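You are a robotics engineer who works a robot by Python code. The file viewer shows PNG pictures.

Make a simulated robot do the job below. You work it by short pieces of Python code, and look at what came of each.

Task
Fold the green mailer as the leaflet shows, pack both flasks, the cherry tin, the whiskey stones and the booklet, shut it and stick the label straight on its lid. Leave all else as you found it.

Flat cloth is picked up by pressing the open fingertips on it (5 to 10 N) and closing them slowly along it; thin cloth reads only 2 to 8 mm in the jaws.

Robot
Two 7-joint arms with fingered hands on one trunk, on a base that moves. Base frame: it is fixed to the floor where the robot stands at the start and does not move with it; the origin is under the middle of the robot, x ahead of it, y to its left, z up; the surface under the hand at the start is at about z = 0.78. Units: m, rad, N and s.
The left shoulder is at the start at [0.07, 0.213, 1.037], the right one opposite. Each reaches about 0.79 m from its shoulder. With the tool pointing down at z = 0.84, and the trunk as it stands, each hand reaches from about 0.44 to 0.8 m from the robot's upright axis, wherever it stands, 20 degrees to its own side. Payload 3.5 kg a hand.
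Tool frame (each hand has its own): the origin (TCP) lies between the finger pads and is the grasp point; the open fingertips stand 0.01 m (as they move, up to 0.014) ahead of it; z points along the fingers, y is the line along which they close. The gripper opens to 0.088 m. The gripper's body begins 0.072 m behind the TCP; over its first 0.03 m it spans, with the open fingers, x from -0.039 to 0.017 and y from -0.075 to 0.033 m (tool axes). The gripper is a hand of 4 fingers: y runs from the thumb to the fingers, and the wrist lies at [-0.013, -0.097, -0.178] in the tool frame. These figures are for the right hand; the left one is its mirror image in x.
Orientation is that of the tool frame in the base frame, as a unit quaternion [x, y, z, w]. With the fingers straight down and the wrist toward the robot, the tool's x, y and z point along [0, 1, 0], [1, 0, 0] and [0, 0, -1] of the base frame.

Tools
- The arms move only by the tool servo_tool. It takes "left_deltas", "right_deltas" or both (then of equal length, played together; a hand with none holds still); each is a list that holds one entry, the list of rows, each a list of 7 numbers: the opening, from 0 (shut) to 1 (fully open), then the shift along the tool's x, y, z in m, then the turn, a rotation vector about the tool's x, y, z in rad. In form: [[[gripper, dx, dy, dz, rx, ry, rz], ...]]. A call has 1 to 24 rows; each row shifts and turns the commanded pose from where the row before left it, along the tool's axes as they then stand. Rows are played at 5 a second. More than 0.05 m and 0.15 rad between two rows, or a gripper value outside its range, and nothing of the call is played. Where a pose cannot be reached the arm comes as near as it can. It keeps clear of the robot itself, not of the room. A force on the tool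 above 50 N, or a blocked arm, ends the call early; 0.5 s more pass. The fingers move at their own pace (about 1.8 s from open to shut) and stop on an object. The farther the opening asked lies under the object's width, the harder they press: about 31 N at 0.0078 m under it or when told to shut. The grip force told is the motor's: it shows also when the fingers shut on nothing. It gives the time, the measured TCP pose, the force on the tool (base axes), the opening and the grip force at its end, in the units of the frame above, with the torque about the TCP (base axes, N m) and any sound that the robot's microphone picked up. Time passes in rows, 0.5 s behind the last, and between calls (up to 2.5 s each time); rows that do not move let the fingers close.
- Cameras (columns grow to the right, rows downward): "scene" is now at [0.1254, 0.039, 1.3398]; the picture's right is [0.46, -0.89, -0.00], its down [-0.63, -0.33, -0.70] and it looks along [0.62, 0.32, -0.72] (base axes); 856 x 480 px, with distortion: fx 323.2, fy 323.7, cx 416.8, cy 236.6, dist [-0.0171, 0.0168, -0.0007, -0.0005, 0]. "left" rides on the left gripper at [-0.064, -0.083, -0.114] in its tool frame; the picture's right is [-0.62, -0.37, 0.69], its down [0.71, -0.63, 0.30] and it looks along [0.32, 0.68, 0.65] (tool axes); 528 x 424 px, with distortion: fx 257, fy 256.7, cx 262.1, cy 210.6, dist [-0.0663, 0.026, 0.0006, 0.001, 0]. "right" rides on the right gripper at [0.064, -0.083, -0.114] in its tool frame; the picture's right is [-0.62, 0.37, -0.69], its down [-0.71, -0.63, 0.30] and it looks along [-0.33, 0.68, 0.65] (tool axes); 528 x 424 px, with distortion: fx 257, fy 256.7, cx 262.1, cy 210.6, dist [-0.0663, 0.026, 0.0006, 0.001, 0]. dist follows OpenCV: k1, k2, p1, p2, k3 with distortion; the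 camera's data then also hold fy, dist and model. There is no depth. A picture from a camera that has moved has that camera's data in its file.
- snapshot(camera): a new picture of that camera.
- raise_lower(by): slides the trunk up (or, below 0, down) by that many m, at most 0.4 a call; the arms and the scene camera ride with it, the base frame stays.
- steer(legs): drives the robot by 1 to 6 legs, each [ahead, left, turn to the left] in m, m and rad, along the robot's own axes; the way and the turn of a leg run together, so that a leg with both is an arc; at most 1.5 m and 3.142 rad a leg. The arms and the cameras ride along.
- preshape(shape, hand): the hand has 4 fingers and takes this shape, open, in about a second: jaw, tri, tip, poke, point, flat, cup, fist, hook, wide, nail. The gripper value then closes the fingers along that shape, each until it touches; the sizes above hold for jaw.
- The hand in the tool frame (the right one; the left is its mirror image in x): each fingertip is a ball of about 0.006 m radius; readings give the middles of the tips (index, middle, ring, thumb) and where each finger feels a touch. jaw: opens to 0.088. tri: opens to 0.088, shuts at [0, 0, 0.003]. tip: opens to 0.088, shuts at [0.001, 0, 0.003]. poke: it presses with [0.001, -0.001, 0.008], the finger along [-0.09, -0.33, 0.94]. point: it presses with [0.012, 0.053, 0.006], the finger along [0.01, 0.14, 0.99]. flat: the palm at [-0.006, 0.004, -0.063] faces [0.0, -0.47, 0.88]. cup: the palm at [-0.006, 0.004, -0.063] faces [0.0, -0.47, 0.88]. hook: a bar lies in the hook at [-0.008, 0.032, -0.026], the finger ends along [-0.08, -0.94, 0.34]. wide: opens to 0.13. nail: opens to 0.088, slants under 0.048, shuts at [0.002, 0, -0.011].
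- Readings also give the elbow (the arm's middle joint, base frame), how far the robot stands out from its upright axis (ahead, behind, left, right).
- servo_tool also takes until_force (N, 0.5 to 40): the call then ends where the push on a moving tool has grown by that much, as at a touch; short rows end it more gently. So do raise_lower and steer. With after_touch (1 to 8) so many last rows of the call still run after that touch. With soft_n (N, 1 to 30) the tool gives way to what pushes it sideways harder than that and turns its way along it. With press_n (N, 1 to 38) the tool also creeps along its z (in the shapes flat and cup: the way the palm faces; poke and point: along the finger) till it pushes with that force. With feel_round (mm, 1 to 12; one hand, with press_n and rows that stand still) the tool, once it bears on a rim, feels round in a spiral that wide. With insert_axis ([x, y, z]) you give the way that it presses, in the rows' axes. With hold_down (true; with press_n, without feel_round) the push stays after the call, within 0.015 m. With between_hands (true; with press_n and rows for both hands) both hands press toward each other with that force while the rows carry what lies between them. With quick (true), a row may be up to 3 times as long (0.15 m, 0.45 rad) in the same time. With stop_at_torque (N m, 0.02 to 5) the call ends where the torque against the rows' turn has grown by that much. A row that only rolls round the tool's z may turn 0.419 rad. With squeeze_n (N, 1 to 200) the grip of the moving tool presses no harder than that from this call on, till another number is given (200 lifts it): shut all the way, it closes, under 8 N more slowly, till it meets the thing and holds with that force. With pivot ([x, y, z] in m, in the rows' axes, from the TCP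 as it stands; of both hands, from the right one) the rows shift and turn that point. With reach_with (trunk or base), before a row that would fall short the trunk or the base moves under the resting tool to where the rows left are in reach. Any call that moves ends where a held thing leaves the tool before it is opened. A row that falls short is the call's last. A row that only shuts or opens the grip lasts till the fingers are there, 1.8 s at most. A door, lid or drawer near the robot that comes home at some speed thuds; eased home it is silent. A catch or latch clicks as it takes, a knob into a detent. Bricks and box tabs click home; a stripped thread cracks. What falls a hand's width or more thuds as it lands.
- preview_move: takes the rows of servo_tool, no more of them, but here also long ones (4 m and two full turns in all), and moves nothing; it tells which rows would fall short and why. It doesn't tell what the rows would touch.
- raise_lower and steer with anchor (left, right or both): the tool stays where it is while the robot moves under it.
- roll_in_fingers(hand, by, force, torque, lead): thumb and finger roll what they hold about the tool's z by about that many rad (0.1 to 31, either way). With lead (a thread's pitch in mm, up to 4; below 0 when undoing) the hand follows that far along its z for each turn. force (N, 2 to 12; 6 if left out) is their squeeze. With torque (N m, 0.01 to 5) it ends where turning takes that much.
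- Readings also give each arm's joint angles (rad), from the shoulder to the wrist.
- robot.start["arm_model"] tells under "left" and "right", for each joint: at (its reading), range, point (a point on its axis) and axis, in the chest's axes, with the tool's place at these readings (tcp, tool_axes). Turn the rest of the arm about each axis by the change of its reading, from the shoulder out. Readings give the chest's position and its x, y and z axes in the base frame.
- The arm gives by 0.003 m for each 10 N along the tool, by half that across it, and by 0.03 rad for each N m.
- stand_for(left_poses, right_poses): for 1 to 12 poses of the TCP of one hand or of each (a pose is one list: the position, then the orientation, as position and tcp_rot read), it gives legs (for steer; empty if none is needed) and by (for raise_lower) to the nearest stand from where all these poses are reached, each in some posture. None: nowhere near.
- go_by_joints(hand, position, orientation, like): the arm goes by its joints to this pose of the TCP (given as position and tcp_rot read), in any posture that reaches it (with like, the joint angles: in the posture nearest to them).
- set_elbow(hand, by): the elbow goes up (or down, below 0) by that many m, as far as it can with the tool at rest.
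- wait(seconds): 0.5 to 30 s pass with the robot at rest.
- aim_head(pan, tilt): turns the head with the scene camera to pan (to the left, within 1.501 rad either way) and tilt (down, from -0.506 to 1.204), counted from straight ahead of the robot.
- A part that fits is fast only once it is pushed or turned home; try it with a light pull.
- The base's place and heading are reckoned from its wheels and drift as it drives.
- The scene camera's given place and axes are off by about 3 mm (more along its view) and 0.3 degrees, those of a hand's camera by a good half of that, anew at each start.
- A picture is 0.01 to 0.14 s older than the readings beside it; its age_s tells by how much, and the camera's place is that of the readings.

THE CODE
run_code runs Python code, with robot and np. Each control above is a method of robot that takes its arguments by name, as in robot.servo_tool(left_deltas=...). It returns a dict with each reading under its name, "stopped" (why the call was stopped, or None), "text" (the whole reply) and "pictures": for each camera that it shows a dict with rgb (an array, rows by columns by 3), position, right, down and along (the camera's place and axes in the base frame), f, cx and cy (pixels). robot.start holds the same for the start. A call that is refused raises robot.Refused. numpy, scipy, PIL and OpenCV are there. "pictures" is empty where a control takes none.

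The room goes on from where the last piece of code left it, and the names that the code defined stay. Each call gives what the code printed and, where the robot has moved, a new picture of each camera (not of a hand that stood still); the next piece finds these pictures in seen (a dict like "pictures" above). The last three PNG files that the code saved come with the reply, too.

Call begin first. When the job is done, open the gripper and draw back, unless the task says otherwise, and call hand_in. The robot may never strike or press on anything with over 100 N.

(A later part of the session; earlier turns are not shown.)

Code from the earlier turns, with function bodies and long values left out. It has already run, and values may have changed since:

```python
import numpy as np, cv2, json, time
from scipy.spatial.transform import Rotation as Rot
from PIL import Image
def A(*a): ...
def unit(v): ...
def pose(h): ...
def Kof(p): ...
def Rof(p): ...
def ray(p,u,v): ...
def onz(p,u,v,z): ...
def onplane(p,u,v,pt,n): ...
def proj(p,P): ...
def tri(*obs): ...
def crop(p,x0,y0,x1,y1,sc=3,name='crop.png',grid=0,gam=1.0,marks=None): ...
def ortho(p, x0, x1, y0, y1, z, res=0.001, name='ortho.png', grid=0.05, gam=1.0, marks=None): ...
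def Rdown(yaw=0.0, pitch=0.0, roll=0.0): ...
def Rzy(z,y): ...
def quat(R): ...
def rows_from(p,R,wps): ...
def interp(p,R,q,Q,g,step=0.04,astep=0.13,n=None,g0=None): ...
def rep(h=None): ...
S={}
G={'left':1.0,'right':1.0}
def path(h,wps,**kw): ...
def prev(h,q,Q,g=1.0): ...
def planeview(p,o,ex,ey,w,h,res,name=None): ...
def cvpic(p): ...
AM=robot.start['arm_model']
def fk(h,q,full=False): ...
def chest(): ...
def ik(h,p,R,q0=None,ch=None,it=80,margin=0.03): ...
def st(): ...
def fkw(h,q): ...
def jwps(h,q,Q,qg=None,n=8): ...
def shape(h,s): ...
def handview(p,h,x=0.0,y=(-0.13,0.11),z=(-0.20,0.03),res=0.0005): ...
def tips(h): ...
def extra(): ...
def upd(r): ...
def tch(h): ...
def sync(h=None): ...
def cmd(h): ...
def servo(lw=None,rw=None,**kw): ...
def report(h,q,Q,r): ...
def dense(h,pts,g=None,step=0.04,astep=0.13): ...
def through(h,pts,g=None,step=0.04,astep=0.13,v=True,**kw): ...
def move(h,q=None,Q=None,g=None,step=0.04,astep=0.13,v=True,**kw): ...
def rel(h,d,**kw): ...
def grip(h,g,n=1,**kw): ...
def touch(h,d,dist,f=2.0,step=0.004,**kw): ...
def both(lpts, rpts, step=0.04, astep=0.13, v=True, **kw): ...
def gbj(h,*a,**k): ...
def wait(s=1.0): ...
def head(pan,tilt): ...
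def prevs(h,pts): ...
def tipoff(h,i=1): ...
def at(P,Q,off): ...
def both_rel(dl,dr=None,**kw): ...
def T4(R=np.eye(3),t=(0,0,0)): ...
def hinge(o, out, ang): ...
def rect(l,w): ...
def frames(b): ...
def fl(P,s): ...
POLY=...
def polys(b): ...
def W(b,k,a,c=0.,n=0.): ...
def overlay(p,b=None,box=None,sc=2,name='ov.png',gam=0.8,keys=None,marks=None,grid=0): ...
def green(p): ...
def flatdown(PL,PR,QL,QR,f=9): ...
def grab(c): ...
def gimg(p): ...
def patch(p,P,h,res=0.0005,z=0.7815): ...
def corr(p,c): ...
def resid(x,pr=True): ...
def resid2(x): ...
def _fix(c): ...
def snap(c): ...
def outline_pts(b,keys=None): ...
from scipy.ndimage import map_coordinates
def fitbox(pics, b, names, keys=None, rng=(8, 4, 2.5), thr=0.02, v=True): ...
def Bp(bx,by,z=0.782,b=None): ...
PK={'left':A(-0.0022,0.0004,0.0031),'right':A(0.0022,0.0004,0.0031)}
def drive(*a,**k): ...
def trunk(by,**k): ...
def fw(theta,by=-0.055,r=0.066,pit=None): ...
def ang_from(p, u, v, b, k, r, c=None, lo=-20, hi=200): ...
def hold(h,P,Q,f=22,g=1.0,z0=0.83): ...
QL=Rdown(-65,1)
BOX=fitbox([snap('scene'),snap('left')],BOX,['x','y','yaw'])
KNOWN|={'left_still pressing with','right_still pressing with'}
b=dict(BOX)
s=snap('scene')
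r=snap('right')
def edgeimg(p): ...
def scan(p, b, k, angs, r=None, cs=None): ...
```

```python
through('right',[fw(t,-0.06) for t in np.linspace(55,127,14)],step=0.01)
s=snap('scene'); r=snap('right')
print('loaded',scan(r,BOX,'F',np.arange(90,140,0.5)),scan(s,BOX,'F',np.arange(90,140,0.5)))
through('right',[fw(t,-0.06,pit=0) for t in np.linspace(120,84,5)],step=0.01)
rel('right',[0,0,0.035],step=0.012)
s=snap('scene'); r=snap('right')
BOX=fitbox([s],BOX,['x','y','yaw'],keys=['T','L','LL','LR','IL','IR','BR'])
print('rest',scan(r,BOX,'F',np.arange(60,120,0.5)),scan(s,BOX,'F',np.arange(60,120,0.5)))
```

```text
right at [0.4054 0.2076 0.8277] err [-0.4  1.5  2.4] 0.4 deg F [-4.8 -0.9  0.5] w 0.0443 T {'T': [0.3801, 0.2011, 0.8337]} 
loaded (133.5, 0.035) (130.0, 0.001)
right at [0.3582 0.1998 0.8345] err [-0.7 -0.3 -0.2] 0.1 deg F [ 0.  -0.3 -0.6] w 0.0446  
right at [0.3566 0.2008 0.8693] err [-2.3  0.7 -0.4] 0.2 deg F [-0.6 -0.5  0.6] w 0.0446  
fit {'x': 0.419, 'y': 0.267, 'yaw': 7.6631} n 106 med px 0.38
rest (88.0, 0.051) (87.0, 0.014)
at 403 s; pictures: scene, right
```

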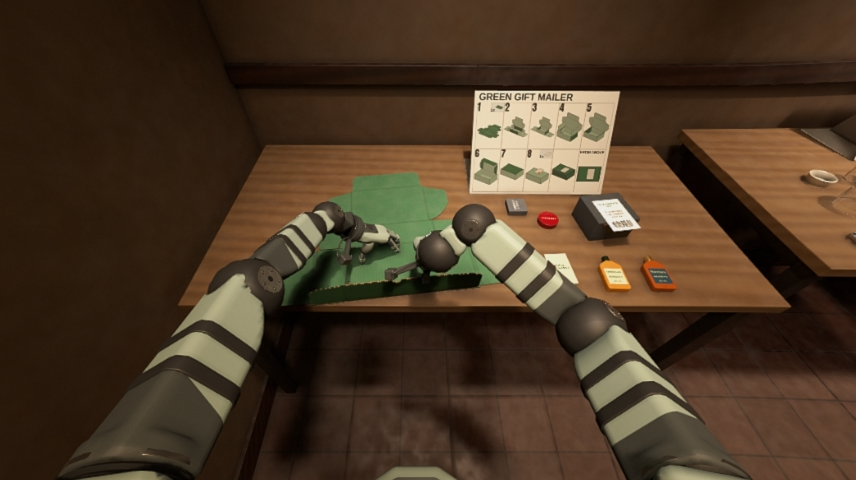

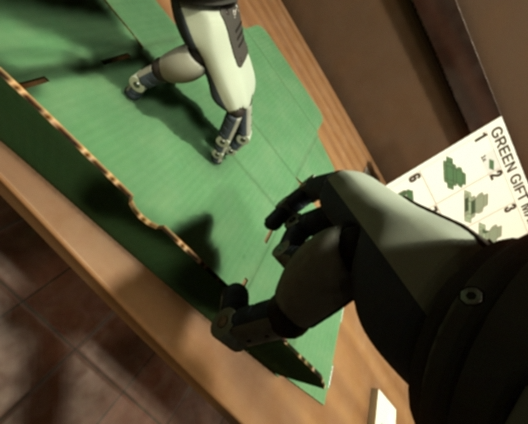

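```python
BOX['F']=87.5
lib9=r'''
# right-hand model: (y,z) of PIP, DIP, tip for index / middle(+ring) and MCP, IP, tip of thumb
CURL=[(0.026,-0.027),(0.002,-0.028),(-0.004,-0.042)]
HM={('jaw',1.):([(.0385,-.0335),(.0465,-.0125),(.0495,.002)],[(.053,-.036),(.055,-.012),(.05,.003)],[(-.034,-.046),(-.0455,-.0185),(-.05,.001)],(.005,0)),
    ('jaw',.4):([(.036,-.031),(.031,-.0075),(.023,.003)],[(.0435,-.0315),(.034,-.008),(.0235,.003)],[(-.0325,-.045),(-.0325,-.016),(-.0245,.003)],(.005,0)),
    ('jaw',0.):([(.018,-.0335),(.011,-.0125),(.006,.003)],[(.031,-.0265),(.018,-.0065),(.006,.003)],[(-.026,-.044),(-.016,-.0175),(-.007,.003)],(.005,0)),
    ('wide',1.):([(.0575,-.0475),(.069,-.0275),(.070,-.012)],[(.064,-.05),(.071,-.027),(.071,-.012)],[(-.0385,-.0475),(-.056,-.0255),(-.071,-.013)],(.005,0)),
    ('point',1.):([(.047,-.0385),(.0535,-.0165),(.053,0)],[(.018,-.028),(-.005,-.029),(-.006,-.048)],[(-.0135,-.045),(.01,-.0275),(.025,-.024)],(.012,.014)),
    ('poke',1.):([(.0135,-.0315),(.0055,-.012),(.0005,.003)],CURL,[(-.0385,-.0465),(-.018,-.0245),(-.003,-.034)],(.002,.005)),
    ('nail',.5):([(.049,-.0395),(.041,-.019),(.028,-.0105)],CURL,[(-.0385,-.0485),(-.0465,-.021),(-.0285,-.011)],(0,0)),
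    ('nail',0.):([(.030,-.031),(.016,-.014),(.006,-.011)],CURL,[(-.034,-.046),(-.024,-.018),(-.006,-.012)],(0.003,0.002)),
    ('tip',.3):([(.032,-.031),(.027,-.010),(.0196,.003)],CURL,[(-.031,-.045),(-.0275,-.016),(-.0197,.003)],(0,0)),
    ('tip',1.):([(.0385,-.0335),(.0465,-.0125),(.049,.002)],CURL,[(-.034,-.046),(-.0455,-.0185),(-.05,.001)],(0,0)),
    ('tip',0.):([(.018,-.0335),(.011,-.0125),(.006,.003)],CURL,[(-.026,-.044),(-.016,-.0175),(-.007,.003)],(0,0)),
    ('flat',1.):([(.056,-.048),(.071,-.032),(.081,-.021)],[(.06,-.045),(.078,-.027),(.089,-.016)],[(.009,-.0675),(.031,-.052),(.047,-.04)],(.009,.035))}
def handsph(h,shp,g=1.):
    ks=sorted(k[1] for k in HM if k[0]==shp); arr=lambda k:np.array(HM[shp,k][:3])
    J=np.array([np.interp(g,ks,[arr(k).ravel()[i] for k in ks]) for i in range(18)]).reshape(3,3,2); xi,xt=HM[shp,ks[0]][3]
    out=[]
    def cap(a,b,r0,r1,lab,n=None):
        a=np.array(a,float); b=np.array(b,float); n=n or max(2,int(np.linalg.norm(b-a)/0.006))
        for t in np.linspace(0,1,n+1)[1:]: out.append((*(a+(b-a)*t),r0+(r1-r0)*t,lab))
    for nm,x0,x1,Jf,dz in(('I',.006,xi,J[0],0),('M',-.009,-.009,J[1],0),('R',-.023,-.023,J[1],-.003)):
        P=[(x0,.027,-.0715)]+[(x0+(x1-x0)*f,Jf[i][0],Jf[i][1]+dz) for i,f in enumerate((.5,.8,1))]
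        cap(P[0],P[1],.008,.0075,nm+'1'); cap(P[1],P[2],.0075,.007,nm+'2'); cap(P[2],P[3],.0068,.006,nm+'3')
    P=[(0.003,-.019,-.0815)]+[(xt*f,J[2][i][0],J[2][i][1]) for i,f in enumerate((.7,.9,1))]
    cap(P[0],P[1],.013,.011,'T1'); cap(P[1],P[2],.008,.008,'T2'); cap(P[2],P[3],.0075,.0065,'T3')
    for x in(.004,-.01,-.024): cap((x,-.045,-.11),(x,.027,-.0715),.019,.009,'palm')
    cap((-.013,-.048,-.112),(-.013,-.062,-.13),.033,.033,'ring',2); cap((-.013,-.062,-.13),(-.013,-.097,-.178),.026,.039,'wrist',3)
    cap((.015,-.062,-.125),(.064,-.088,-.12),.007,.007,'cam'); cap((.064,-.083,-.114),(.07,-.098,-.13),.016,.016,'cam',3)
    X=np.array([o[:4] for o in out]); 
    if h=='left': X[:,0]*=-1
    return X,np.array([o[4] for o in out])
_HC={}
def hs(h,shp,g=1.):
    k=(h,shp,round(g,2))
    if k not in _HC: _HC[k]=handsph(h,shp,g)
    return _HC[k]
def polydist(P,M,poly):
    L=(P-M[:3,3])@M[:3,:3]; V=np.array(poly,float); E=np.roll(V,-1,0)-V; D=L[:,None,:2]-V[None]
    cr=E[None,:,0]*D[...,1]-E[None,:,1]*D[...,0]; ins=(cr>=0).all(1)|(cr<=0).all(1)
    t=np.clip((D*E).sum(2)/(E*E).sum(1),0,1); d2=((D-t[...,None]*E)**2).sum(2).min(1); d2[ins]=0
    return np.sqrt(d2+L[:,2]**2)-0.0012
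def boxdist(P,lo,hi): return np.linalg.norm(np.maximum(0,np.maximum(np.array(lo)-P,P-np.array(hi))),axis=1)
UE=0.308
OBST={'table':((UE,-.67,.74),(.99,.78,.78)),'wall':((-2,.825,0),(2,2,2)),'back':((1.0,-2,0),(2,2,2)),'disp':((.485,-.42,.78),(.66,-.25,.875)),
      'stones':((.605,-.115,.78),(.665,-.055,.80)),'tin':((.55,-.2,.78),(.61,-.14,.802)),'flasks':((.335,-.42,.78),(.45,-.25,.804)),'book':((.36,-.195,.78),(.46,-.128,.79))}
LEAF=T4(np.stack([A(0,1,0),A(.487,0,.873),np.cross([0,1,0],[.487,0,.873])],1),(.708,-.378,.78))
def dists(P,r,b,M=None):
    M=frames(b) if M is None else M; D={k:polydist(P,M[k],POLY[k])-r for k in POLY if not k.startswith('P')}
    for k,(lo,hi) in OBST.items(): D[k]=boxdist(P,lo,hi)-r
    D['leaflet']=polydist(P,LEAF,[(0,0),(.422,0),(.422,.3),(0,.3)])-r
    return D
def armsph(pts):
    P=np.vstack([np.linspace(pts[1],pts[3],6),np.linspace(pts[3],pts[4],7),np.linspace(pts[4],pts[5],3)[1:2]])
    return P,np.r_[np.full(6,.066),np.linspace(.062,.04,7),.033]
def world(h,p,R,shp,g=1.,arm=None):
    X,lab=hs(h,shp,g); P=p+X[:,:3]@R.T; r=X[:,3]
    if arm is not None:
        Pa,ra=armsph(arm); P=np.vstack([P,Pa]); r=np.r_[r,ra]; lab=np.r_[lab,['arm']*len(ra)]
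    return P,r,lab
def clear(h,p,R,shp,g,b,arm=None,other=None,skip=(),n=4,M=None):
    P,r,lab=world(h,p,R,shp,g,arm); D=dists(P,r,b,M)
    if other is not None: D['other']=(np.linalg.norm(P[:,None]-other[0][None],axis=2)-other[1][None]).min(1)-r
    out=[]
    for k,d in D.items():
        d=d.copy()
        for (kk,ll) in skip:
            if kk==k or kk=='*': d[np.isin(lab,ll)]=9
        i=np.argmin(d); out.append((round(float(d[i])*1000,1),k,str(lab[i])))
    return sorted(out)[:n]
def cur(h):
    cp,cR=chest(); arm=cp+fk(h,S[h+'_joint angles'],True)[2]@cR.T
    return world(h,*pose(h),S[h+'_shape'],G[h],arm)
def chestat(u,v,z,hd=0.): return A(u+0.003,v,z),Rot.from_euler('z',hd).as_matrix()
def jm(h,q):
    lo,hi=np.array(AM[h]['range']).T; m=np.minimum(q-lo,hi-q); return round(float(m.min()),2),int(np.argmin(m))+1
def drawhand(c,p,box,sc,W_,col=(0,255,255)):
    P,r,lab=W_; uv=(proj(p,P)-box[:2]+.5)*sc; d=(P-p['position'])@p['along']
    for a,rr,dd in zip(uv,r,d):
        if dd>0.03 and np.abs(a).max()<5000: cv2.circle(c,(int(a[0]),int(a[1])),int(rr/dd*p['f']*sc),col,1,cv2.LINE_AA)
'''
open('lib9.py','w').write(lib9); exec(lib9)
s=snap('scene'); box=(150,160,650,420); c=overlay(s,BOX,box,2.5,None)
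for h in('left','right'): drawhand(c,s,np.array(box),2.5,cur(h))
Image.fromarray(c).save('a.png')
r=snap('right'); box=(0,0,400,300); c=overlay(r,BOX,box,2.5,None); drawhand(c,r,np.array(box),2.5,cur('left')); Image.fromarray(c).save('b.png')
print(clear('right',*pose('right'),'nail',.5,BOX))
```

```text
[(17.2, 'F', 'T3'), (55.8, 'FR', 'R2'), (91.6, 'base', 'I3'), (93.8, 'table', 'I3')]
at 405 s; pictures: a.png, b.png
```

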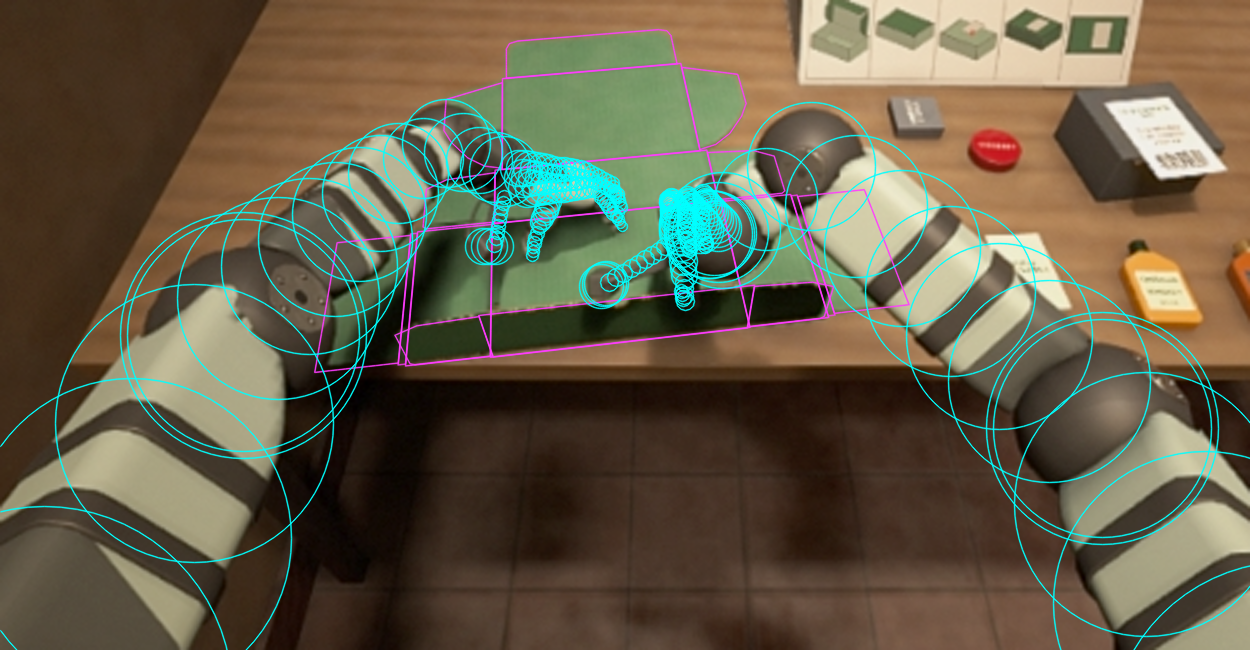

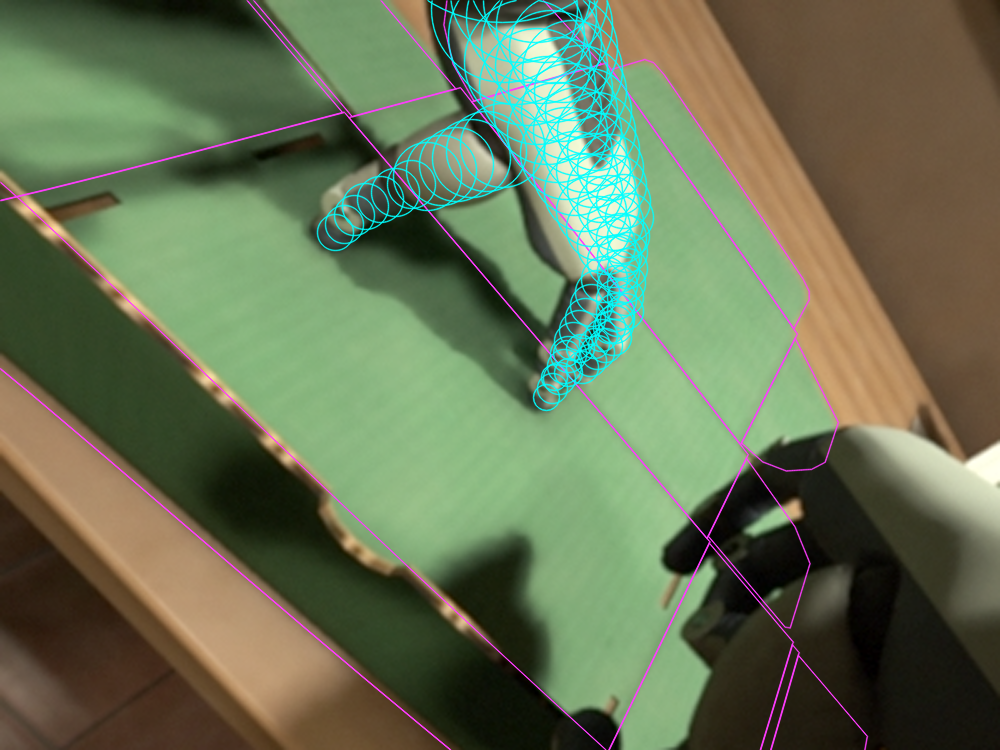

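```python
lib10=r'''
def rod(a,t):
    x,y,z=a; c=np.cos(t); s=np.sin(t); C=1-c
    return np.array([[c+x*x*C,x*y*C-z*s,x*z*C+y*s],[y*x*C+z*s,c+y*y*C,y*z*C-x*s],[z*x*C-y*s,z*y*C+x*s,c+z*z*C]])
_AM={h:(np.array([unit(a) for a in AM[h]['axis']]),np.array(AM[h]['point']),np.array(AM[h]['at']),np.array(AM[h]['tcp']),Rot.from_matrix(np.array(AM[h]['tool_axes']).T).as_matrix()) for h in AM}
def fk(h,q,full=False):
    ax,pt,at_,tcp,TA=_AM[h]; Rm=np.eye(3); t=np.zeros(3); pts=np.empty((7,3)); axs=np.empty((7,3))
    for i in range(7):
        a=Rm@ax[i]; c=Rm@pt[i]+t; pts[i]=c; axs[i]=a
        Ri=rod(a,q[i]-at_[i]); Rm=Ri@Rm; t=Ri@(t-c)+c
    p=Rm@tcp+t; R=Rm@TA
    return (p,R,pts,axs) if full else (p,R)
def rdist(A_,B_): return np.degrees(np.arccos(np.clip((np.trace(A_.T@B_)-1)/2,-1,1)))
QNOM={'left':A(1.5,0.5,-0.5,1.5,-0.3,0,-0.8),'right':A(1.5,0.5,0.5,1.5,0.3,0,-0.8)}
def ypr(R):
    # yaw, pitch, roll of Rdown
    R0=Rdown(); E=Rot.from_matrix(R0.T@R).as_euler('ZXY',degrees=True); return np.round([-E[0],-E[1],E[2]],0)
def search(h,shp,g,off,P,b,ch,skip,other=None,N=1500,R0=None,spread=None,top=5,cap=15,q0=None,extra=None):
    M=frames(b); rs=np.random.RandomState(1); out=[]
    Rs=Rot.random(N,random_state=rs).as_matrix() if R0 is None else Rot.from_rotvec(rs.randn(N,3)*np.radians(spread)).as_matrix()@R0
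    for R in Rs:
        if (R@A(0,.6,.8))[2]>0.3 or (R@A(0,.6,.8))[0]<-0.55: continue
        p=at(P,R,off); c=clear(h,p,R,shp,g,b,other=other,skip=skip,n=1,M=M)[0]
        if c[0]>0: out.append((min(c[0],cap),R,p))
    out.sort(key=lambda o:-o[0]); res=[]
    for c,R,p in out[:60]:
        q,e,a,pts=ik(h,p,R,q0=QNOM[h] if q0 is None else q0,ch=ch,it=40,margin=0.12)
        if e<0.002 and a<0.02:
            cc=clear(h,p,R,shp,g,b,arm=pts,other=other,skip=skip,n=2,M=M)
            res.append((min(cc[0][0],cap)+10*min(jm(h,q)[0],0.5),ypr(R),cc,np.round(q,2),jm(h,q),R))
    res.sort(key=lambda o:-o[0])
    for r in res[:top]: print('  ',*r[1:5])
    return res
'''
open('lib10.py','w').write(lib10); exec(lib10)
print(ypr(Rdown(-70,20,10)))
t0=time.time()
PT={'left':A(-.0124,.0531,0),'right':A(.0124,.0531,0)}
b=dict(BOX); b.update(x=0.41,y=0.27,yaw=15)
ch=chestat(-0.05,0.215,1.167)
for B in (30,45,60,90,132):
    b['B']=B; print('B',B)
    search('left','point',1,PT['left'],W(b,'B',0.068,0.105,-0.0075),b,ch,[('B',['I3']),('L',['I3']),('BL',['I3'])],N=3000,top=4)
print(time.time()-t0)
```

```text
[-70.  20.  10.]
B 30
   [-73.  -0.  34.] [(0.9, 'B', 'I2'), (6.6, 'L', 'I2')] [ 1.85  0.17 -0.35  1.56 -0.91  0.32 -1.66] (0.55, 5)
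   [-61.  10.  29.] [(0.8, 'B', 'I2'), (5.7, 'L', 'I2')] [ 1.8   0.27 -0.27  1.6  -0.95  0.43 -1.57] (0.52, 5)
   [-101.  -15.   27.] [(0.8, 'B', 'I2'), (6.1, 'L', 'I2')] [ 1.82  0.1  -0.41  1.19 -0.92 -0.22 -1.73] (0.5, 2)
   [-13.  27.  11.] [(0.7, 'B', 'I2'), (5.7, 'L', 'I2')] [ 1.72  0.23 -0.02  1.85 -0.65  1.16 -0.94] (0.63, 2)
B 45
   [-55.   5.  39.] [(0.4, 'B', 'I2'), (3.9, 'L', 'I2')] [ 1.9   0.1  -0.3   1.86 -0.82  0.77 -1.58] (0.5, 2)
   [-73.  -0.  34.] [(0.2, 'B', 'I2'), (3.0, 'L', 'I2')] [ 1.91  0.17 -0.36  1.64 -0.92  0.32 -1.7 ] (0.55, 5)
   [-61.   1.  37.] [(0.2, 'B', 'I2'), (3.4, 'L', 'I2')] [ 1.94  0.09 -0.32  1.82 -0.8   0.61 -1.59] (0.49, 2)
   [-70.  -6.  43.] [(0.5, 'B', 'I2'), (4.8, 'L', 'I2')] [ 1.94  0.04 -0.38  1.79 -0.84  0.56 -1.75] (0.44, 2)
B 60
   [-99. -22.  48.] [(0.5, 'B', 'I2'), (3.4, 'LL', 'M2')] [ 1.97 -0.02 -0.5   1.7  -0.99  0.29 -2.21] (0.38, 2)
   [-96. -24.  53.] [(0.7, 'B', 'I2'), (5.0, 'L', 'I2')] [ 1.97 -0.05 -0.51  1.77 -1.    0.42 -2.27] (0.35, 2)
   [-111.  -32.   54.] [(0.7, 'B', 'I2'), (3.0, 'LL', 'T2')] [ 1.94 -0.06 -0.57  1.68 -1.09  0.3  -2.49] (0.34, 2)
   [-79. -11.  58.] [(0.7, 'B', 'I2'), (5.3, 'L', 'I2')] [ 1.88  0.01 -0.48  1.86 -1.14  0.74 -2.24] (0.33, 5)
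B 90
   [-44. -58. -51.] [(12.0, 'LL', 'I3'), (13.3, 'L', 'T2')] [ 1.6   0.26  0.3   0.6  -0.18 -1.62 -0.04] (0.38, 6)
   [-71.   5. -34.] [(9.8, 'LL', 'T3'), (9.9, 'B', 'I2')] [ 1.34  0.51  0.72  0.52 -0.67 -1.48 -0.84] (0.49, 4)
   [-68. -37. -31.] [(9.5, 'L', 'T3'), (9.5, 'LL', 'T3')] [ 1.77  0.15  0.01  0.84 -0.46 -1.3  -0.58] (0.55, 2)
   [-76. -29. -33.] [(9.5, 'B', 'I2'), (9.5, 'L', 'I2')] [ 1.66  0.22  0.13  0.68 -0.52 -1.41 -0.69] (0.6, 6)
B 132
   [-83.  18. -27.] [(12.5, 'LL', 'I3'), (15.3, 'B', 'I2')] [ 1.24  0.56  0.8   0.6  -0.82 -1.49 -1.04] (0.52, 6)
   [-95.  -6. -12.] [(12.5, 'LL', 'I3'), (12.8, 'B', 'I2')] [ 1.83  0.22 -0.17  1.15 -0.91 -0.85 -1.19] (0.55, 5)
   [-99.   5. -21.] [(12.5, 'LL', 'I3'), (14.5, 'B', 'I2')] [ 1.44  0.41  0.46  0.62 -0.83 -1.47 -1.14] (0.54, 6)
   [-117.   11.   -2.] [(12.5, 'LL', 'I3'), (12.7, 'B', 'I2')] [ 1.41  0.41  0.49  0.58 -0.94 -1.46 -1.45] (0.53, 5)
11.18007230758667
at 405 s; pictures: none, as the robot has not moved
```

```python
src=lib10[lib10.index('def search'):].replace("p=at(P,R,off); c=","p=at(P,R,off)\n        if extra is not None and not extra(p,R): continue\n        c=")
exec(src); open('lib10.py','a').write(src)
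for B in (10,20,30,45,60,75,90,132):
    b['B']=B; print('B',B); nrm=frames(b)['B'][:3,2]
    search('left','point',1,PT['left'],W(b,'B',0.068,0.105,-0.0075),b,ch,[('B',['I3','I2']),('L',['I3','I2']),('BL',['I3'])],N=6000,top=2,extra=lambda p,R:(R@A(0,.2,.98))@nrm>0.12)
    print('  flat')
    search('left','flat',1,A(-.009,.081,-.021),W(b,'B',0.068,0.105,-0.0075),b,ch,[('B',['I3','I2','M3']),('L',['I3','I2','M3']),('BL',['I3'])],N=6000,top=2,extra=lambda p,R:(R@A(0,.75,.66))@nrm>0.1)
```

```text
B 10
  flat
B 20
  flat
B 30
  flat
B 45
  flat
B 60
  flat
B 75
   [-87.   6. -19.] [(6.8, 'L', 'I1'), (6.8, 'LL', 'I2')] [ 1.3   0.35  0.74  0.23 -0.37 -1.63 -1.41] (0.19, 4)
   [-79. -11. -29.] [(4.0, 'LL', 'T3'), (8.9, 'L', 'T3')] [ 1.45  0.34  0.45  0.41 -0.54 -1.51 -0.92] (0.37, 4)
  flat
   [-137.  -11.   23.] [(2.1, 'LL', 'I2'), (3.0, 'L', 'M2')] [ 1.45  0.33  0.37  0.36 -0.76 -1.34 -2.14] (0.33, 4)
   [-119.    8.   36.] [(1.5, 'BL', 'T3'), (2.0, 'LL', 'I2')] [ 1.22  0.52  0.85  0.39 -0.81 -1.3  -2.11] (0.35, 4)
B 90
   [-76. -29. -33.] [(11.8, 'LL', 'T3'), (12.1, 'L', 'T3')] [ 1.66  0.22  0.13  0.68 -0.52 -1.41 -0.69] (0.6, 6)
   [-71. -44. -38.] [(12.2, 'LL', 'I3'), (13.0, 'L', 'T3')] [ 1.61  0.13  0.12  0.53 -0.32 -1.59 -0.56] (0.42, 6)
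  flat
   [-130.  -15.    1.] [(7.1, 'LL', 'I2'), (10.5, 'B', 'M2')] [ 1.59  0.21  0.04  0.5  -0.82 -1.3  -1.71] (0.47, 4)
   [-137.  -24.   -2.] [(7.2, 'LL', 'I2'), (8.2, 'B', 'M2')] [ 1.75  0.03 -0.27  0.75 -0.84 -1.06 -1.75] (0.43, 2)
B 132
   [-83.  18. -27.] [(12.5, 'LL', 'I3'), (18.6, 'BL', 'T3')] [ 1.24  0.56  0.8   0.6  -0.82 -1.49 -1.04] (0.52, 6)
   [-115.   -0.  -10.] [(12.5, 'LL', 'I3'), (22.1, 'BL', 'I2')] [ 1.6   0.29  0.14  0.74 -0.96 -1.28 -1.33] (0.51, 5)
  flat
   [-117.    4.   -1.] [(12.1, 'LL', 'I3'), (12.4, 'B', 'R3')] [ 1.44  0.39  0.32  0.56 -0.95 -1.35 -1.5 ] (0.52, 5)
   [-111.    7.   -5.] [(12.1, 'LL', 'I3'), (12.8, 'B', 'R3')] [ 1.39  0.43  0.43  0.54 -0.89 -1.41 -1.45] (0.51, 4)
at 405 s; pictures: none, as the robot has not moved
```

```python
rel('left',[0,0,0.03],step=0.015); sync('left')
move('left',[0.42,0.42,0.97],Rdown(-45,0))
move('left',[0.32,0.55,0.98],Rdown(-20,10))
rel('right',[0,0,0.03]); shape('right','jaw')
s=snap('scene'); l=snap('left')
BOX=fitbox([s,l],BOX,['x','y','yaw'],keys=['T','L','LL','LR','IL','IR','BR','BL']); print(scan(s,BOX,'F',np.arange(60,120,0.5)),scan(l,BOX,'F',np.arange(60,120,0.5)))
def wallgrip(b,by=0.,hgt=0.05,k='F',pit=5,dyaw=0):
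    Q=Rdown(b['yaw']+dyaw,pit); return W(b,k,hgt,-by if k=='F' else by),Q
p,Q=wallgrip(BOX,-0.02)
move('right',p+A(0,0,0.06),Q,g=0.4)
move('right',p,Q,step=0.015,until_force=3)
grip('right',0.0,squeeze_n=25); rep('right'); print(S['right_touch'],S['right_fingertips'])
```

```text
!! left off by 12.6 mm 1.5 deg head pan, tilt: [-0.002, 0.852]
left at [0.4522 0.3073 0.8077] err [ -2.4  -1.3 -12.3] 1.5 deg F [-0.6  0.1  0. ] w 0.0818  
left at [0.4189 0.4197 0.9708] err [-1.1 -0.3  0.8] 0.3 deg F [-0.3  0.7  0.4] w 0.0818  
left at [0.32   0.5493 0.9792] err [ 0.  -0.7 -0.8] 0.3 deg F [-0.1  0.5  0.1] w 0.0818  
right at [0.3581 0.2022 0.8989] err [-0.8  2.1 -0.8] 0.2 deg F [ 0.7 -0.1  0.3] w 0.0446  
fit {'x': 0.4197, 'y': 0.2681, 'yaw': 7.3022} n 322 med px 0.38
(86.5, 0.017) (85.5, 0.045)
right at [0.3356 0.2371 0.8921] err [-2.1 -0.3  1.1] 0.5 deg F [ 0.3 -0.1  0.5] w 0.0415  
right at [0.3363 0.2383 0.8311] err [-1.4  0.9  0.1] 0.5 deg F [-0.4  0.3 -0.4] w 0.0343  
right p [0.3344 0.2395 0.8314] q [0.659  0.7509 0.0344 0.025 ] F [ 0.1649  0.2698 -0.5   ] M [-0.0067 -0.0292  0.06  ] w 0.0 gf 24.8 jaw
[[0.0042, -0.0017, 0.0032], [-0.0087, -0.0018, 0.0025], [-0.0232, -0.0022, -0.0003], [-0.0005, -0.0049, 0.002]] [[0.0042, 0.0007, 0.0029], [-0.0087, 0.0015, 0.0011], [-0.0236, 0.0026, -0.0005], [0.0001, -0.0079, 0.0023]]
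at 420 s; pictures: scene, right, left
```

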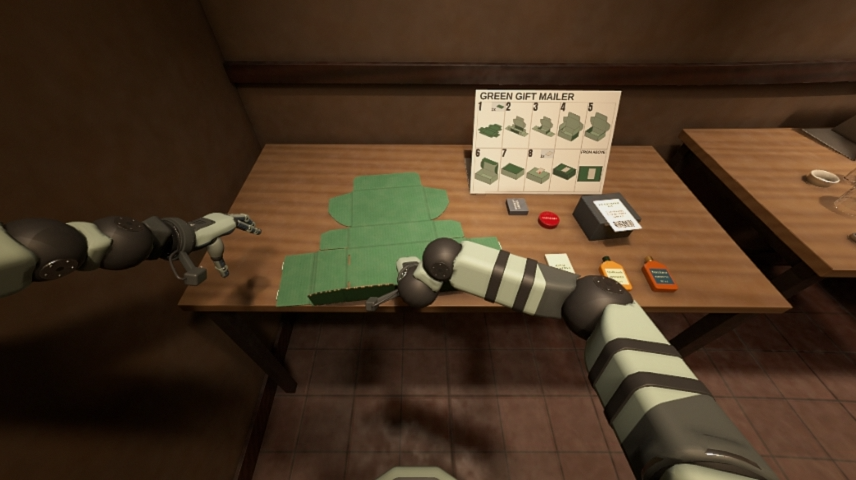

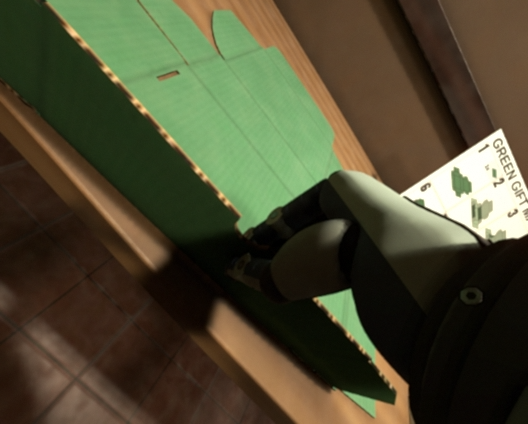

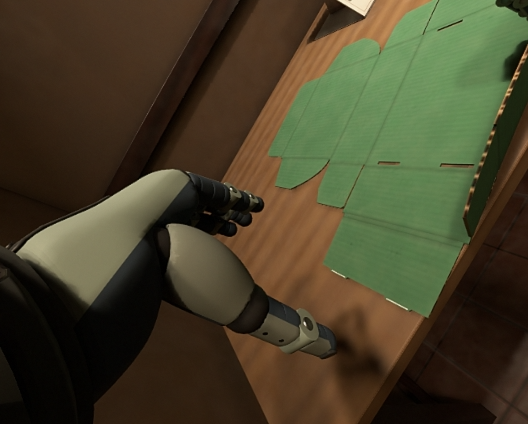

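```python
def carry(h,b0,tgt,lift=0.0015,n=None,step=0.012,astep=0.06,**kw):
    p,R=cmd(h); M0=frames(b0)['base']; loc=np.linalg.inv(M0)@T4(R,p); pts=[]
    n=n or int(max(2,abs(tgt['yaw']-b0['yaw'])/6))
    for t in np.linspace(0,1,n+1)[1:]:
        bb=dict(b0); bb.update({k:b0[k]+(tgt[k]-b0[k])*t for k in('x','y','yaw')}); M=frames(bb)['base']@loc; pts.append((M[:3,3]+A(0,0,lift),M[:3,:3]))
    if not prevs(h,pts[:24]): return b0
    through(h,pts,step=step,astep=astep,**kw); return bb
BOX['F']=86.5
BOX=fitbox([snap('scene')],BOX,['x','y','yaw'],keys=['T','L','LL','LR','IL','BR','BL'])
b=carry('right',BOX,dict(x=0.43,y=0.26,yaw=45),lift=0.002)
s=snap('scene'); BOX=fitbox([s],b,['x','y','yaw'],keys=['T','L','LL','LR','IL','IR','BR','BL'],rng=(14,7,3))
overlay(s,BOX,None,3,'a.png')
```

```text
fit {'x': 0.4189, 'y': 0.2674, 'yaw': 7.1292} n 165 med px 0.36
right at [0.3832 0.1863 0.8326] err [-1.1 -0.2 -0.4] 0.2 deg F [ 0.7 -0.6  0.2] w 0.0 T {'I': [0.3792, 0.1913, 0.829], 'M': [0.3845, 0.1805, 0.8309], 'T': [0.3784, 0.1848, 0.8295]} 
fit {'x': 0.4436, 'y': 0.2665, 'yaw': 44.4084} n 38 med px 1.42
at 423 s; pictures: scene, right, a.png
```

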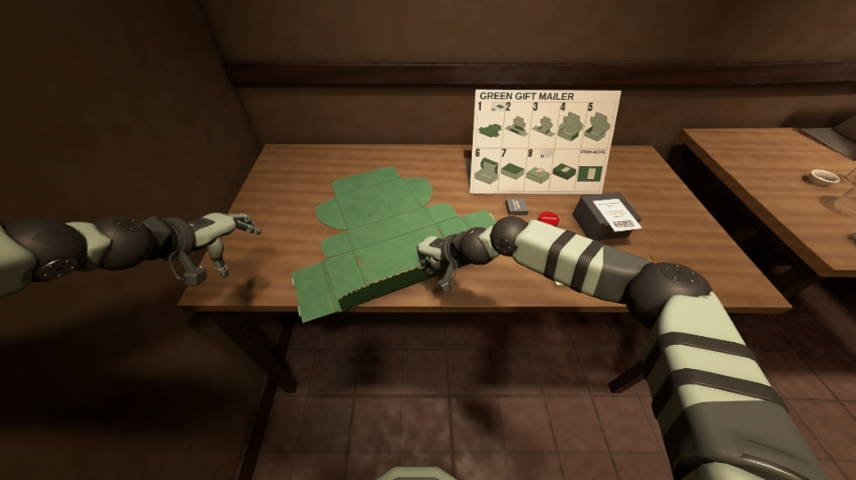

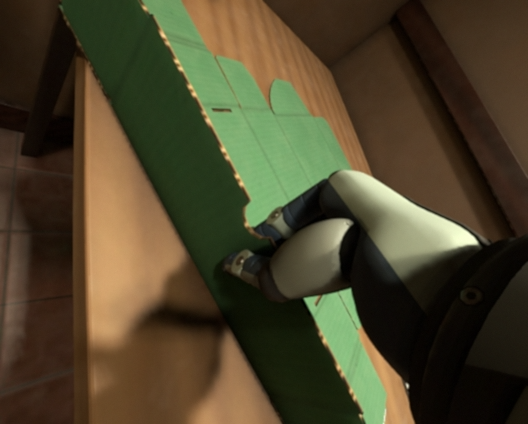

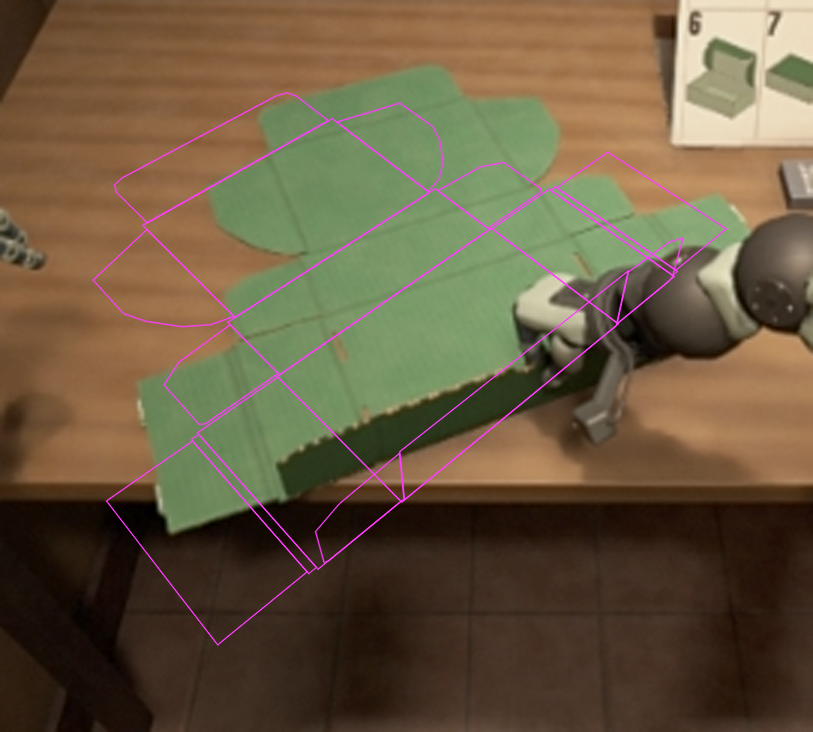

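```python
lib11=r'''
def render(p,b,sc=0.5,keys=None):
    H,Wd=p['rgb'].shape[:2]; m=np.zeros((int(H*sc),int(Wd*sc)),np.uint8)
    for k,P in polys(b).items():
        uv=proj(p,P)
        if uv.min()>-5000 and np.abs(uv).max()<5000: cv2.fillPoly(m,[np.int32(((uv+.5)*sc-.5)*16)],1,cv2.LINE_8,4)
    return m
def evid(p,sc=0.5):
    g=green(p); im=p['rgb'].astype(float); rg=(im[...,1]-im[...,2])/(im.sum(2)+30)
    e=np.where(g>0.045,1.,np.where(g<-0.06,-1.,0.)).astype(np.float32)
    return cv2.resize(e,None,fx=sc,fy=sc,interpolation=cv2.INTER_AREA)
def coarse(p,b,names=('x','y','yaw'),steps=(0.02,0.02,8),it=6,sc=0.5,v=True):
    E=evid(p,sc); b=dict(b); f=lambda bb:float((render(p,bb,sc)*E).sum()); best=f(b); st_=np.array(steps,float)
    for _ in range(it):
        imp=True
        while imp:
            imp=False
            for n,s_ in zip(names,st_):
                for sg in(1,-1):
                    bb=dict(b); bb[n]+=sg*s_; val=f(bb)
                    if val>best: best=val; b=bb; imp=True
        st_/=2
    if v: print('coarse',{n:round(float(b[n]),4) for n in names})
    return b
'''
open('lib11.py','w').write(lib11); exec(lib11)
FLATK=['T','L','LL','LR','IL','IR','BR','BL']
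BOX=coarse(s,b); BOX=fitbox([s],BOX,['x','y','yaw'],keys=FLATK)
shape('left','poke')
QL=Rdown(-20,15)
P=Bp(-0.083+0.016,0.105,0.80)
print(clear('left',at(P,QL,PK['left']),QL,'poke',1,BOX,other=cur('right')))
```

```text
coarse {'x': 0.4594, 'y': 0.235, 'yaw': 25.0}
fit {'x': 0.4527, 'y': 0.2372, 'yaw': 23.738} n 179 med px 0.31
[(-8.1, 'F', 'T2'), (-5.6, 'FL', 'T2'), (11.9, 'base', 'I3'), (14.1, 'table', 'I3')]
at 425 s; pictures: scene, left
```

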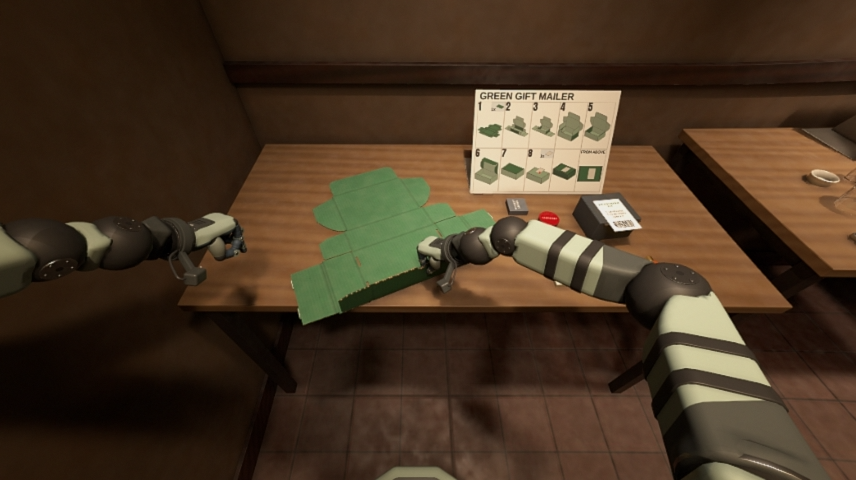

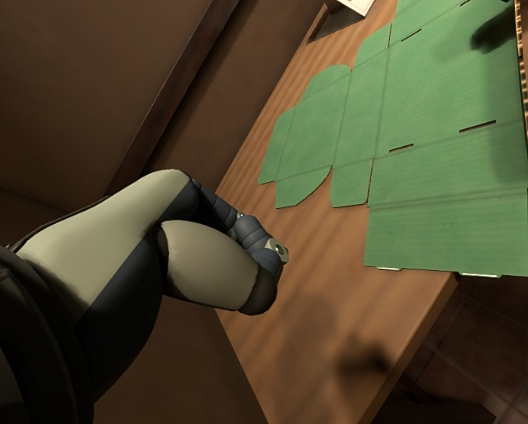

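```python
shape('left','point')
QL=Rdown(-85,-5)
def lp(b,gap=0.0): return at(W(b,'F',0.052,-0.112,0.0075+gap),QL,PT['left'])
print(clear('left',lp(BOX,0.006),QL,'point',1,BOX,other=cur('right')))
move('left',lp(BOX,0.012)+A(0,0.02,0.10),QL)
move('left',lp(BOX,0.008),QL,step=0.015,until_force=3)
# pinch point in the box frame
pr,Rr=cmd('right'); locR=np.linalg.inv(frames(BOX)['base'])@A(*pr,1); print(locR, ypr(Rr))
def turn(tgt,n=7):
    L=[];Rr_=[]; y0=ypr(cmd('right')[1])[0]
    for t in np.linspace(0,1,n+1)[1:]:
        bb=dict(BOX); bb.update({k:BOX[k]+(tgt[k]-BOX[k])*t for k in('x','y','yaw')})
        L.append((lp(bb),QL)); Rr_.append(((frames(bb)['base']@locR)[:3],Rdown(y0+(tgt['yaw']-y0)*t,5)))
    print([clear('left',*L[i],'point',1,bb,other=world('right',*Rr_[i],'jaw',0),n=8)[0:8] for i in (-1,)])
    if prevs('left',L) and prevs('right',Rr_): both(L,Rr_,step=0.01,astep=0.06)
    return bb
b=turn(dict(x=0.44,y=0.24,yaw=58))
s=snap('scene'); BOX=coarse(s,b,steps=(.01,.01,4)); BOX=fitbox([s],BOX,['x','y','yaw'],keys=FLATK); print(S['stands out'])
```

```text
[(6.7, 'F', 'I3'), (11.2, 'FL', 'I3'), (45.5, 'base', 'I3'), (47.5, 'SL', 'I3')]
left at [0.3528 0.3883 0.9393] err [-1.5  1.6  0.6] 0.0 deg F [ 0.8 -0.4  0.4] w 0.0  
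left at [0.3491 0.365  0.8374] err [-1.5 -0.1 -1.1] 0.2 deg F [ 0.  -0.3  0.3] w 0.0  
[-0.083  -0.0189  0.052   1.    ] [45.  5.  0.]
[[(-0.2, 'F', 'I2'), (7.3, 'FL', 'I3'), (45.2, 'base', 'I3'), (47.2, 'SL', 'I3'), (47.5, 'table', 'I3'), (93.4, 'other', 'palm'), (104.4, 'IL', 'T2'), (123.2, 'B', 'R2')]]
left at [0.3103 0.2863 0.837 ] err [-0.8 -0.1 -1. ] 0.0 deg F [1.  0.1 0.6] w 0.0 T {'I': [0.2994, 0.2286, 0.8268]} 
right at [0.4113 0.1599 0.8329] err [-0.8  0.3 -0.1] 0.4 deg F [-1.3 -0.8 -0.9] w 0.0 T {'I': [0.4066, 0.1611, 0.8303], 'M': [0.4176, 0.1524, 0.8298], 'R': [0.4281, 0.1457, 0.8328], 'T': [0.4095, 0.1542, 0.8304]} 
coarse {'x': 0.445, 'y': 0.2416, 'yaw': 57.75}
fit {'x': 0.4429, 'y': 0.2412, 'yaw': 57.5595} n 174 med px 0.31
[0.655, 0.265, 0.34, 0.377]
at 437 s; pictures: scene, right, left
```

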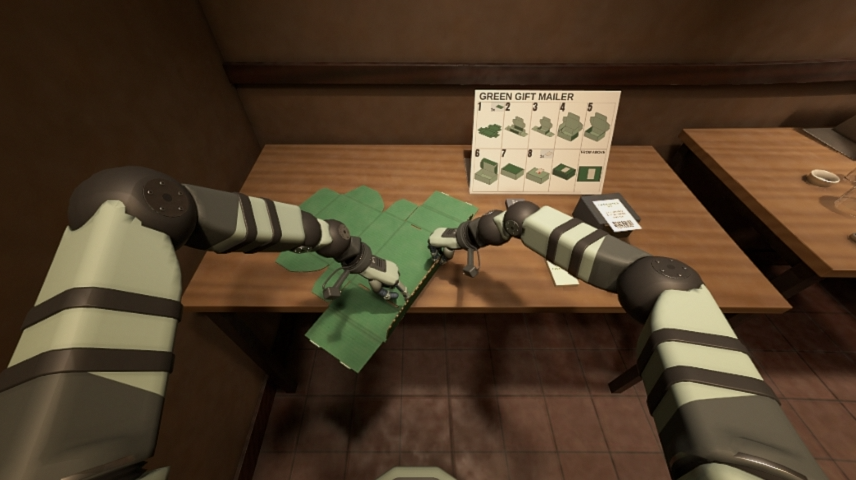

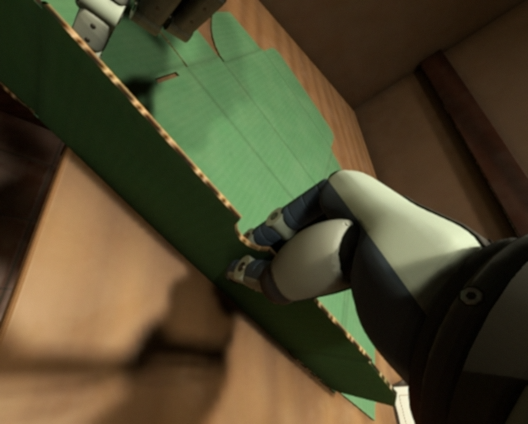

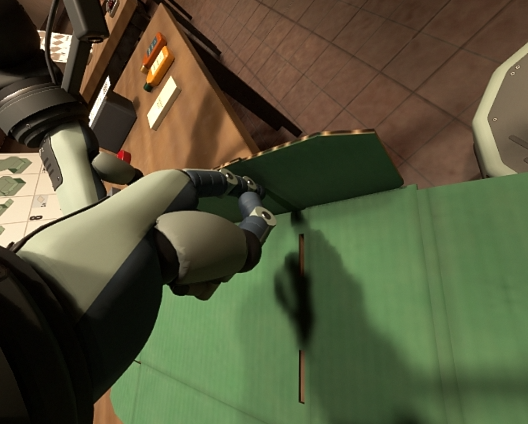

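```python
b=dict(BOX); b.update(x=0.385,y=0.25,yaw=90)
ch=chestat(-0.27,0.21,1.10)
for B in (0,20,45,75,105,132):
    b['B']=B; print('B',B); nrm=frames(b)['B'][:3,2]
    search('left','point',1,PT['left'],W(b,'B',0.066,0.105,-0.0077),b,ch,[('B',['I3','I2']),('L',['I3','I2']),('BL',['I3']),('LL',['I3'])],N=5000,top=4,extra=lambda p,R:(R@A(0,.2,.98))@nrm>0.05)
```

```text
B 0
   [ -16.    8. -103.] [(7.7, 'LL', 'T3'), (10.1, 'L', 'T3')] [ 0.71  0.39  2.04  0.2   0.   -1.69 -0.72] (0.16, 4)
   [-16.  13. -95.] [(6.7, 'LL', 'T3'), (6.8, 'L', 'I1')] [ 0.74  0.4   1.98  0.2  -0.   -1.67 -0.85] (0.16, 4)
   [  39.   -5. -114.] [(6.1, 'BL', 'T2'), (8.7, 'LL', 'I2')] [ 0.39  0.48  1.63  1.13 -1.33 -0.09 -0.27] (0.13, 5)
   [-16.  15. -92.] [(5.1, 'L', 'I1'), (6.5, 'LL', 'T3')] [ 0.7   0.41  2.    0.23 -0.29 -1.64 -0.66] (0.19, 4)
B 20
   [ -16.    8. -103.] [(15.0, 'table', 'I1'), (16.1, 'LL', 'I2')] [ 0.61  0.52  2.05  0.52 -0.43 -1.53 -0.33] (0.48, 6)
   [-16.  13. -95.] [(14.7, 'LL', 'I2'), (15.3, 'table', 'palm')] [ 0.65  0.52  1.97  0.49 -0.53 -1.51 -0.37] (0.46, 4)
   [-16.  15. -92.] [(14.0, 'LL', 'I2'), (14.8, 'table', 'palm')] [ 0.65  0.53  1.95  0.5  -0.62 -1.48 -0.35] (0.47, 4)
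   [ -20.  -12. -113.] [(12.4, 'LL', 'T3'), (14.3, 'L', 'T3')] [ 0.58  0.73  1.94  0.9  -0.41 -1.26  0.03] (0.62, 3)
B 45
   [ -29.  -19. -107.] [(21.3, 'LL', 'T3'), (21.4, 'L', 'T3')] [ 0.86  0.83  1.63  0.98 -0.35 -1.26  0.12] (0.74, 6)
   [ -72.  -54. -170.] [(17.2, 'LL', 'M2'), (18.3, 'L', 'T2')] [ 0.85  0.88  2.01  1.08  0.62 -1.18  0.47] (0.56, 3)
   [ -68.  -55. -149.] [(15.3, 'L', 'T2'), (16.6, 'LL', 'T2')] [ 1.19  0.73  1.45  0.78  0.47 -1.51  0.34] (0.5, 6)
   [ -69.  -51. -162.] [(20.1, 'L', 'T3'), (20.3, 'LL', 'T2')] [ 0.95  0.8   1.87  0.9   0.69 -1.34  0.28] (0.66, 6)
B 75
   [  -4.  -30. -105.] [(21.7, 'BL', 'I2'), (22.3, 'LL', 'T3')] [ 1.44  0.97  0.67  1.68 -0.83 -0.27  0.36] (0.64, 5)
   [-140.  -27.  109.] [(15.4, 'BL', 'I2'), (18.7, 'LL', 'I2')] [ 1.24  0.63  1.57  0.67  0.86 -1.51  1.39] (0.5, 6)
   [ -5. -10. -87.] [(21.5, 'LL', 'I2'), (23.3, 'BL', 'I2')] [ 1.5   0.89  0.53  1.57 -0.92 -0.33  0.02] (0.55, 5)
   [ -6. -45. -90.] [(19.5, 'LL', 'T3'), (20.0, 'L', 'T3')] [ 1.87  0.9   0.43  1.69 -0.47 -0.45  0.56] (0.82, 4)
B 105
   [ 13. -55. -31.] [(19.8, 'L', 'T3'), (21.4, 'LL', 'T3')] [ 2.14  0.28  0.25  1.42 -0.16 -0.89  0.66] (0.68, 2)
   [118. -65.  46.] [(18.3, 'L', 'T3'), (21.9, 'B', 'T3')] [ 1.86  0.23  0.56  0.9   0.37 -1.44  1.14] (0.57, 6)
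   [163. -53.  45.] [(15.7, 'LL', 'R1'), (16.4, 'L', 'R1')] [ 1.96  0.5   0.83  1.35  0.51 -0.86  1.88] (0.9, 2)
   [  -4.  -30. -105.] [(17.4, 'BL', 'R1'), (26.2, 'LL', 'I2')] [ 1.47  0.89  0.64  1.73 -0.84 -0.17  0.34] (0.63, 5)
B 132
   [ 13. -55. -31.] [(26.4, 'LL', 'I2'), (26.9, 'BL', 'I2')] [ 2.1   0.23  0.29  1.41 -0.15 -0.85  0.7 ] (0.63, 2)
   [118. -65.  46.] [(24.0, 'BL', 'I2'), (27.0, 'LL', 'I2')] [ 1.83  0.18  0.6   0.89  0.36 -1.4   1.19] (0.58, 2)
   [163. -53.  45.] [(17.3, 'BL', 'I2'), (21.8, 'LL', 'I2')] [ 1.91  0.45  0.86  1.34  0.49 -0.81  1.93] (0.85, 2)
   [ 82. -54. -32.] [(15.7, 'LL', 'R1'), (16.0, 'BL', 'I2')] [2.28 0.15 0.45 1.92 0.22 0.01 1.89] (0.55, 2)
at 437 s; pictures: none, as the robot has not moved
```

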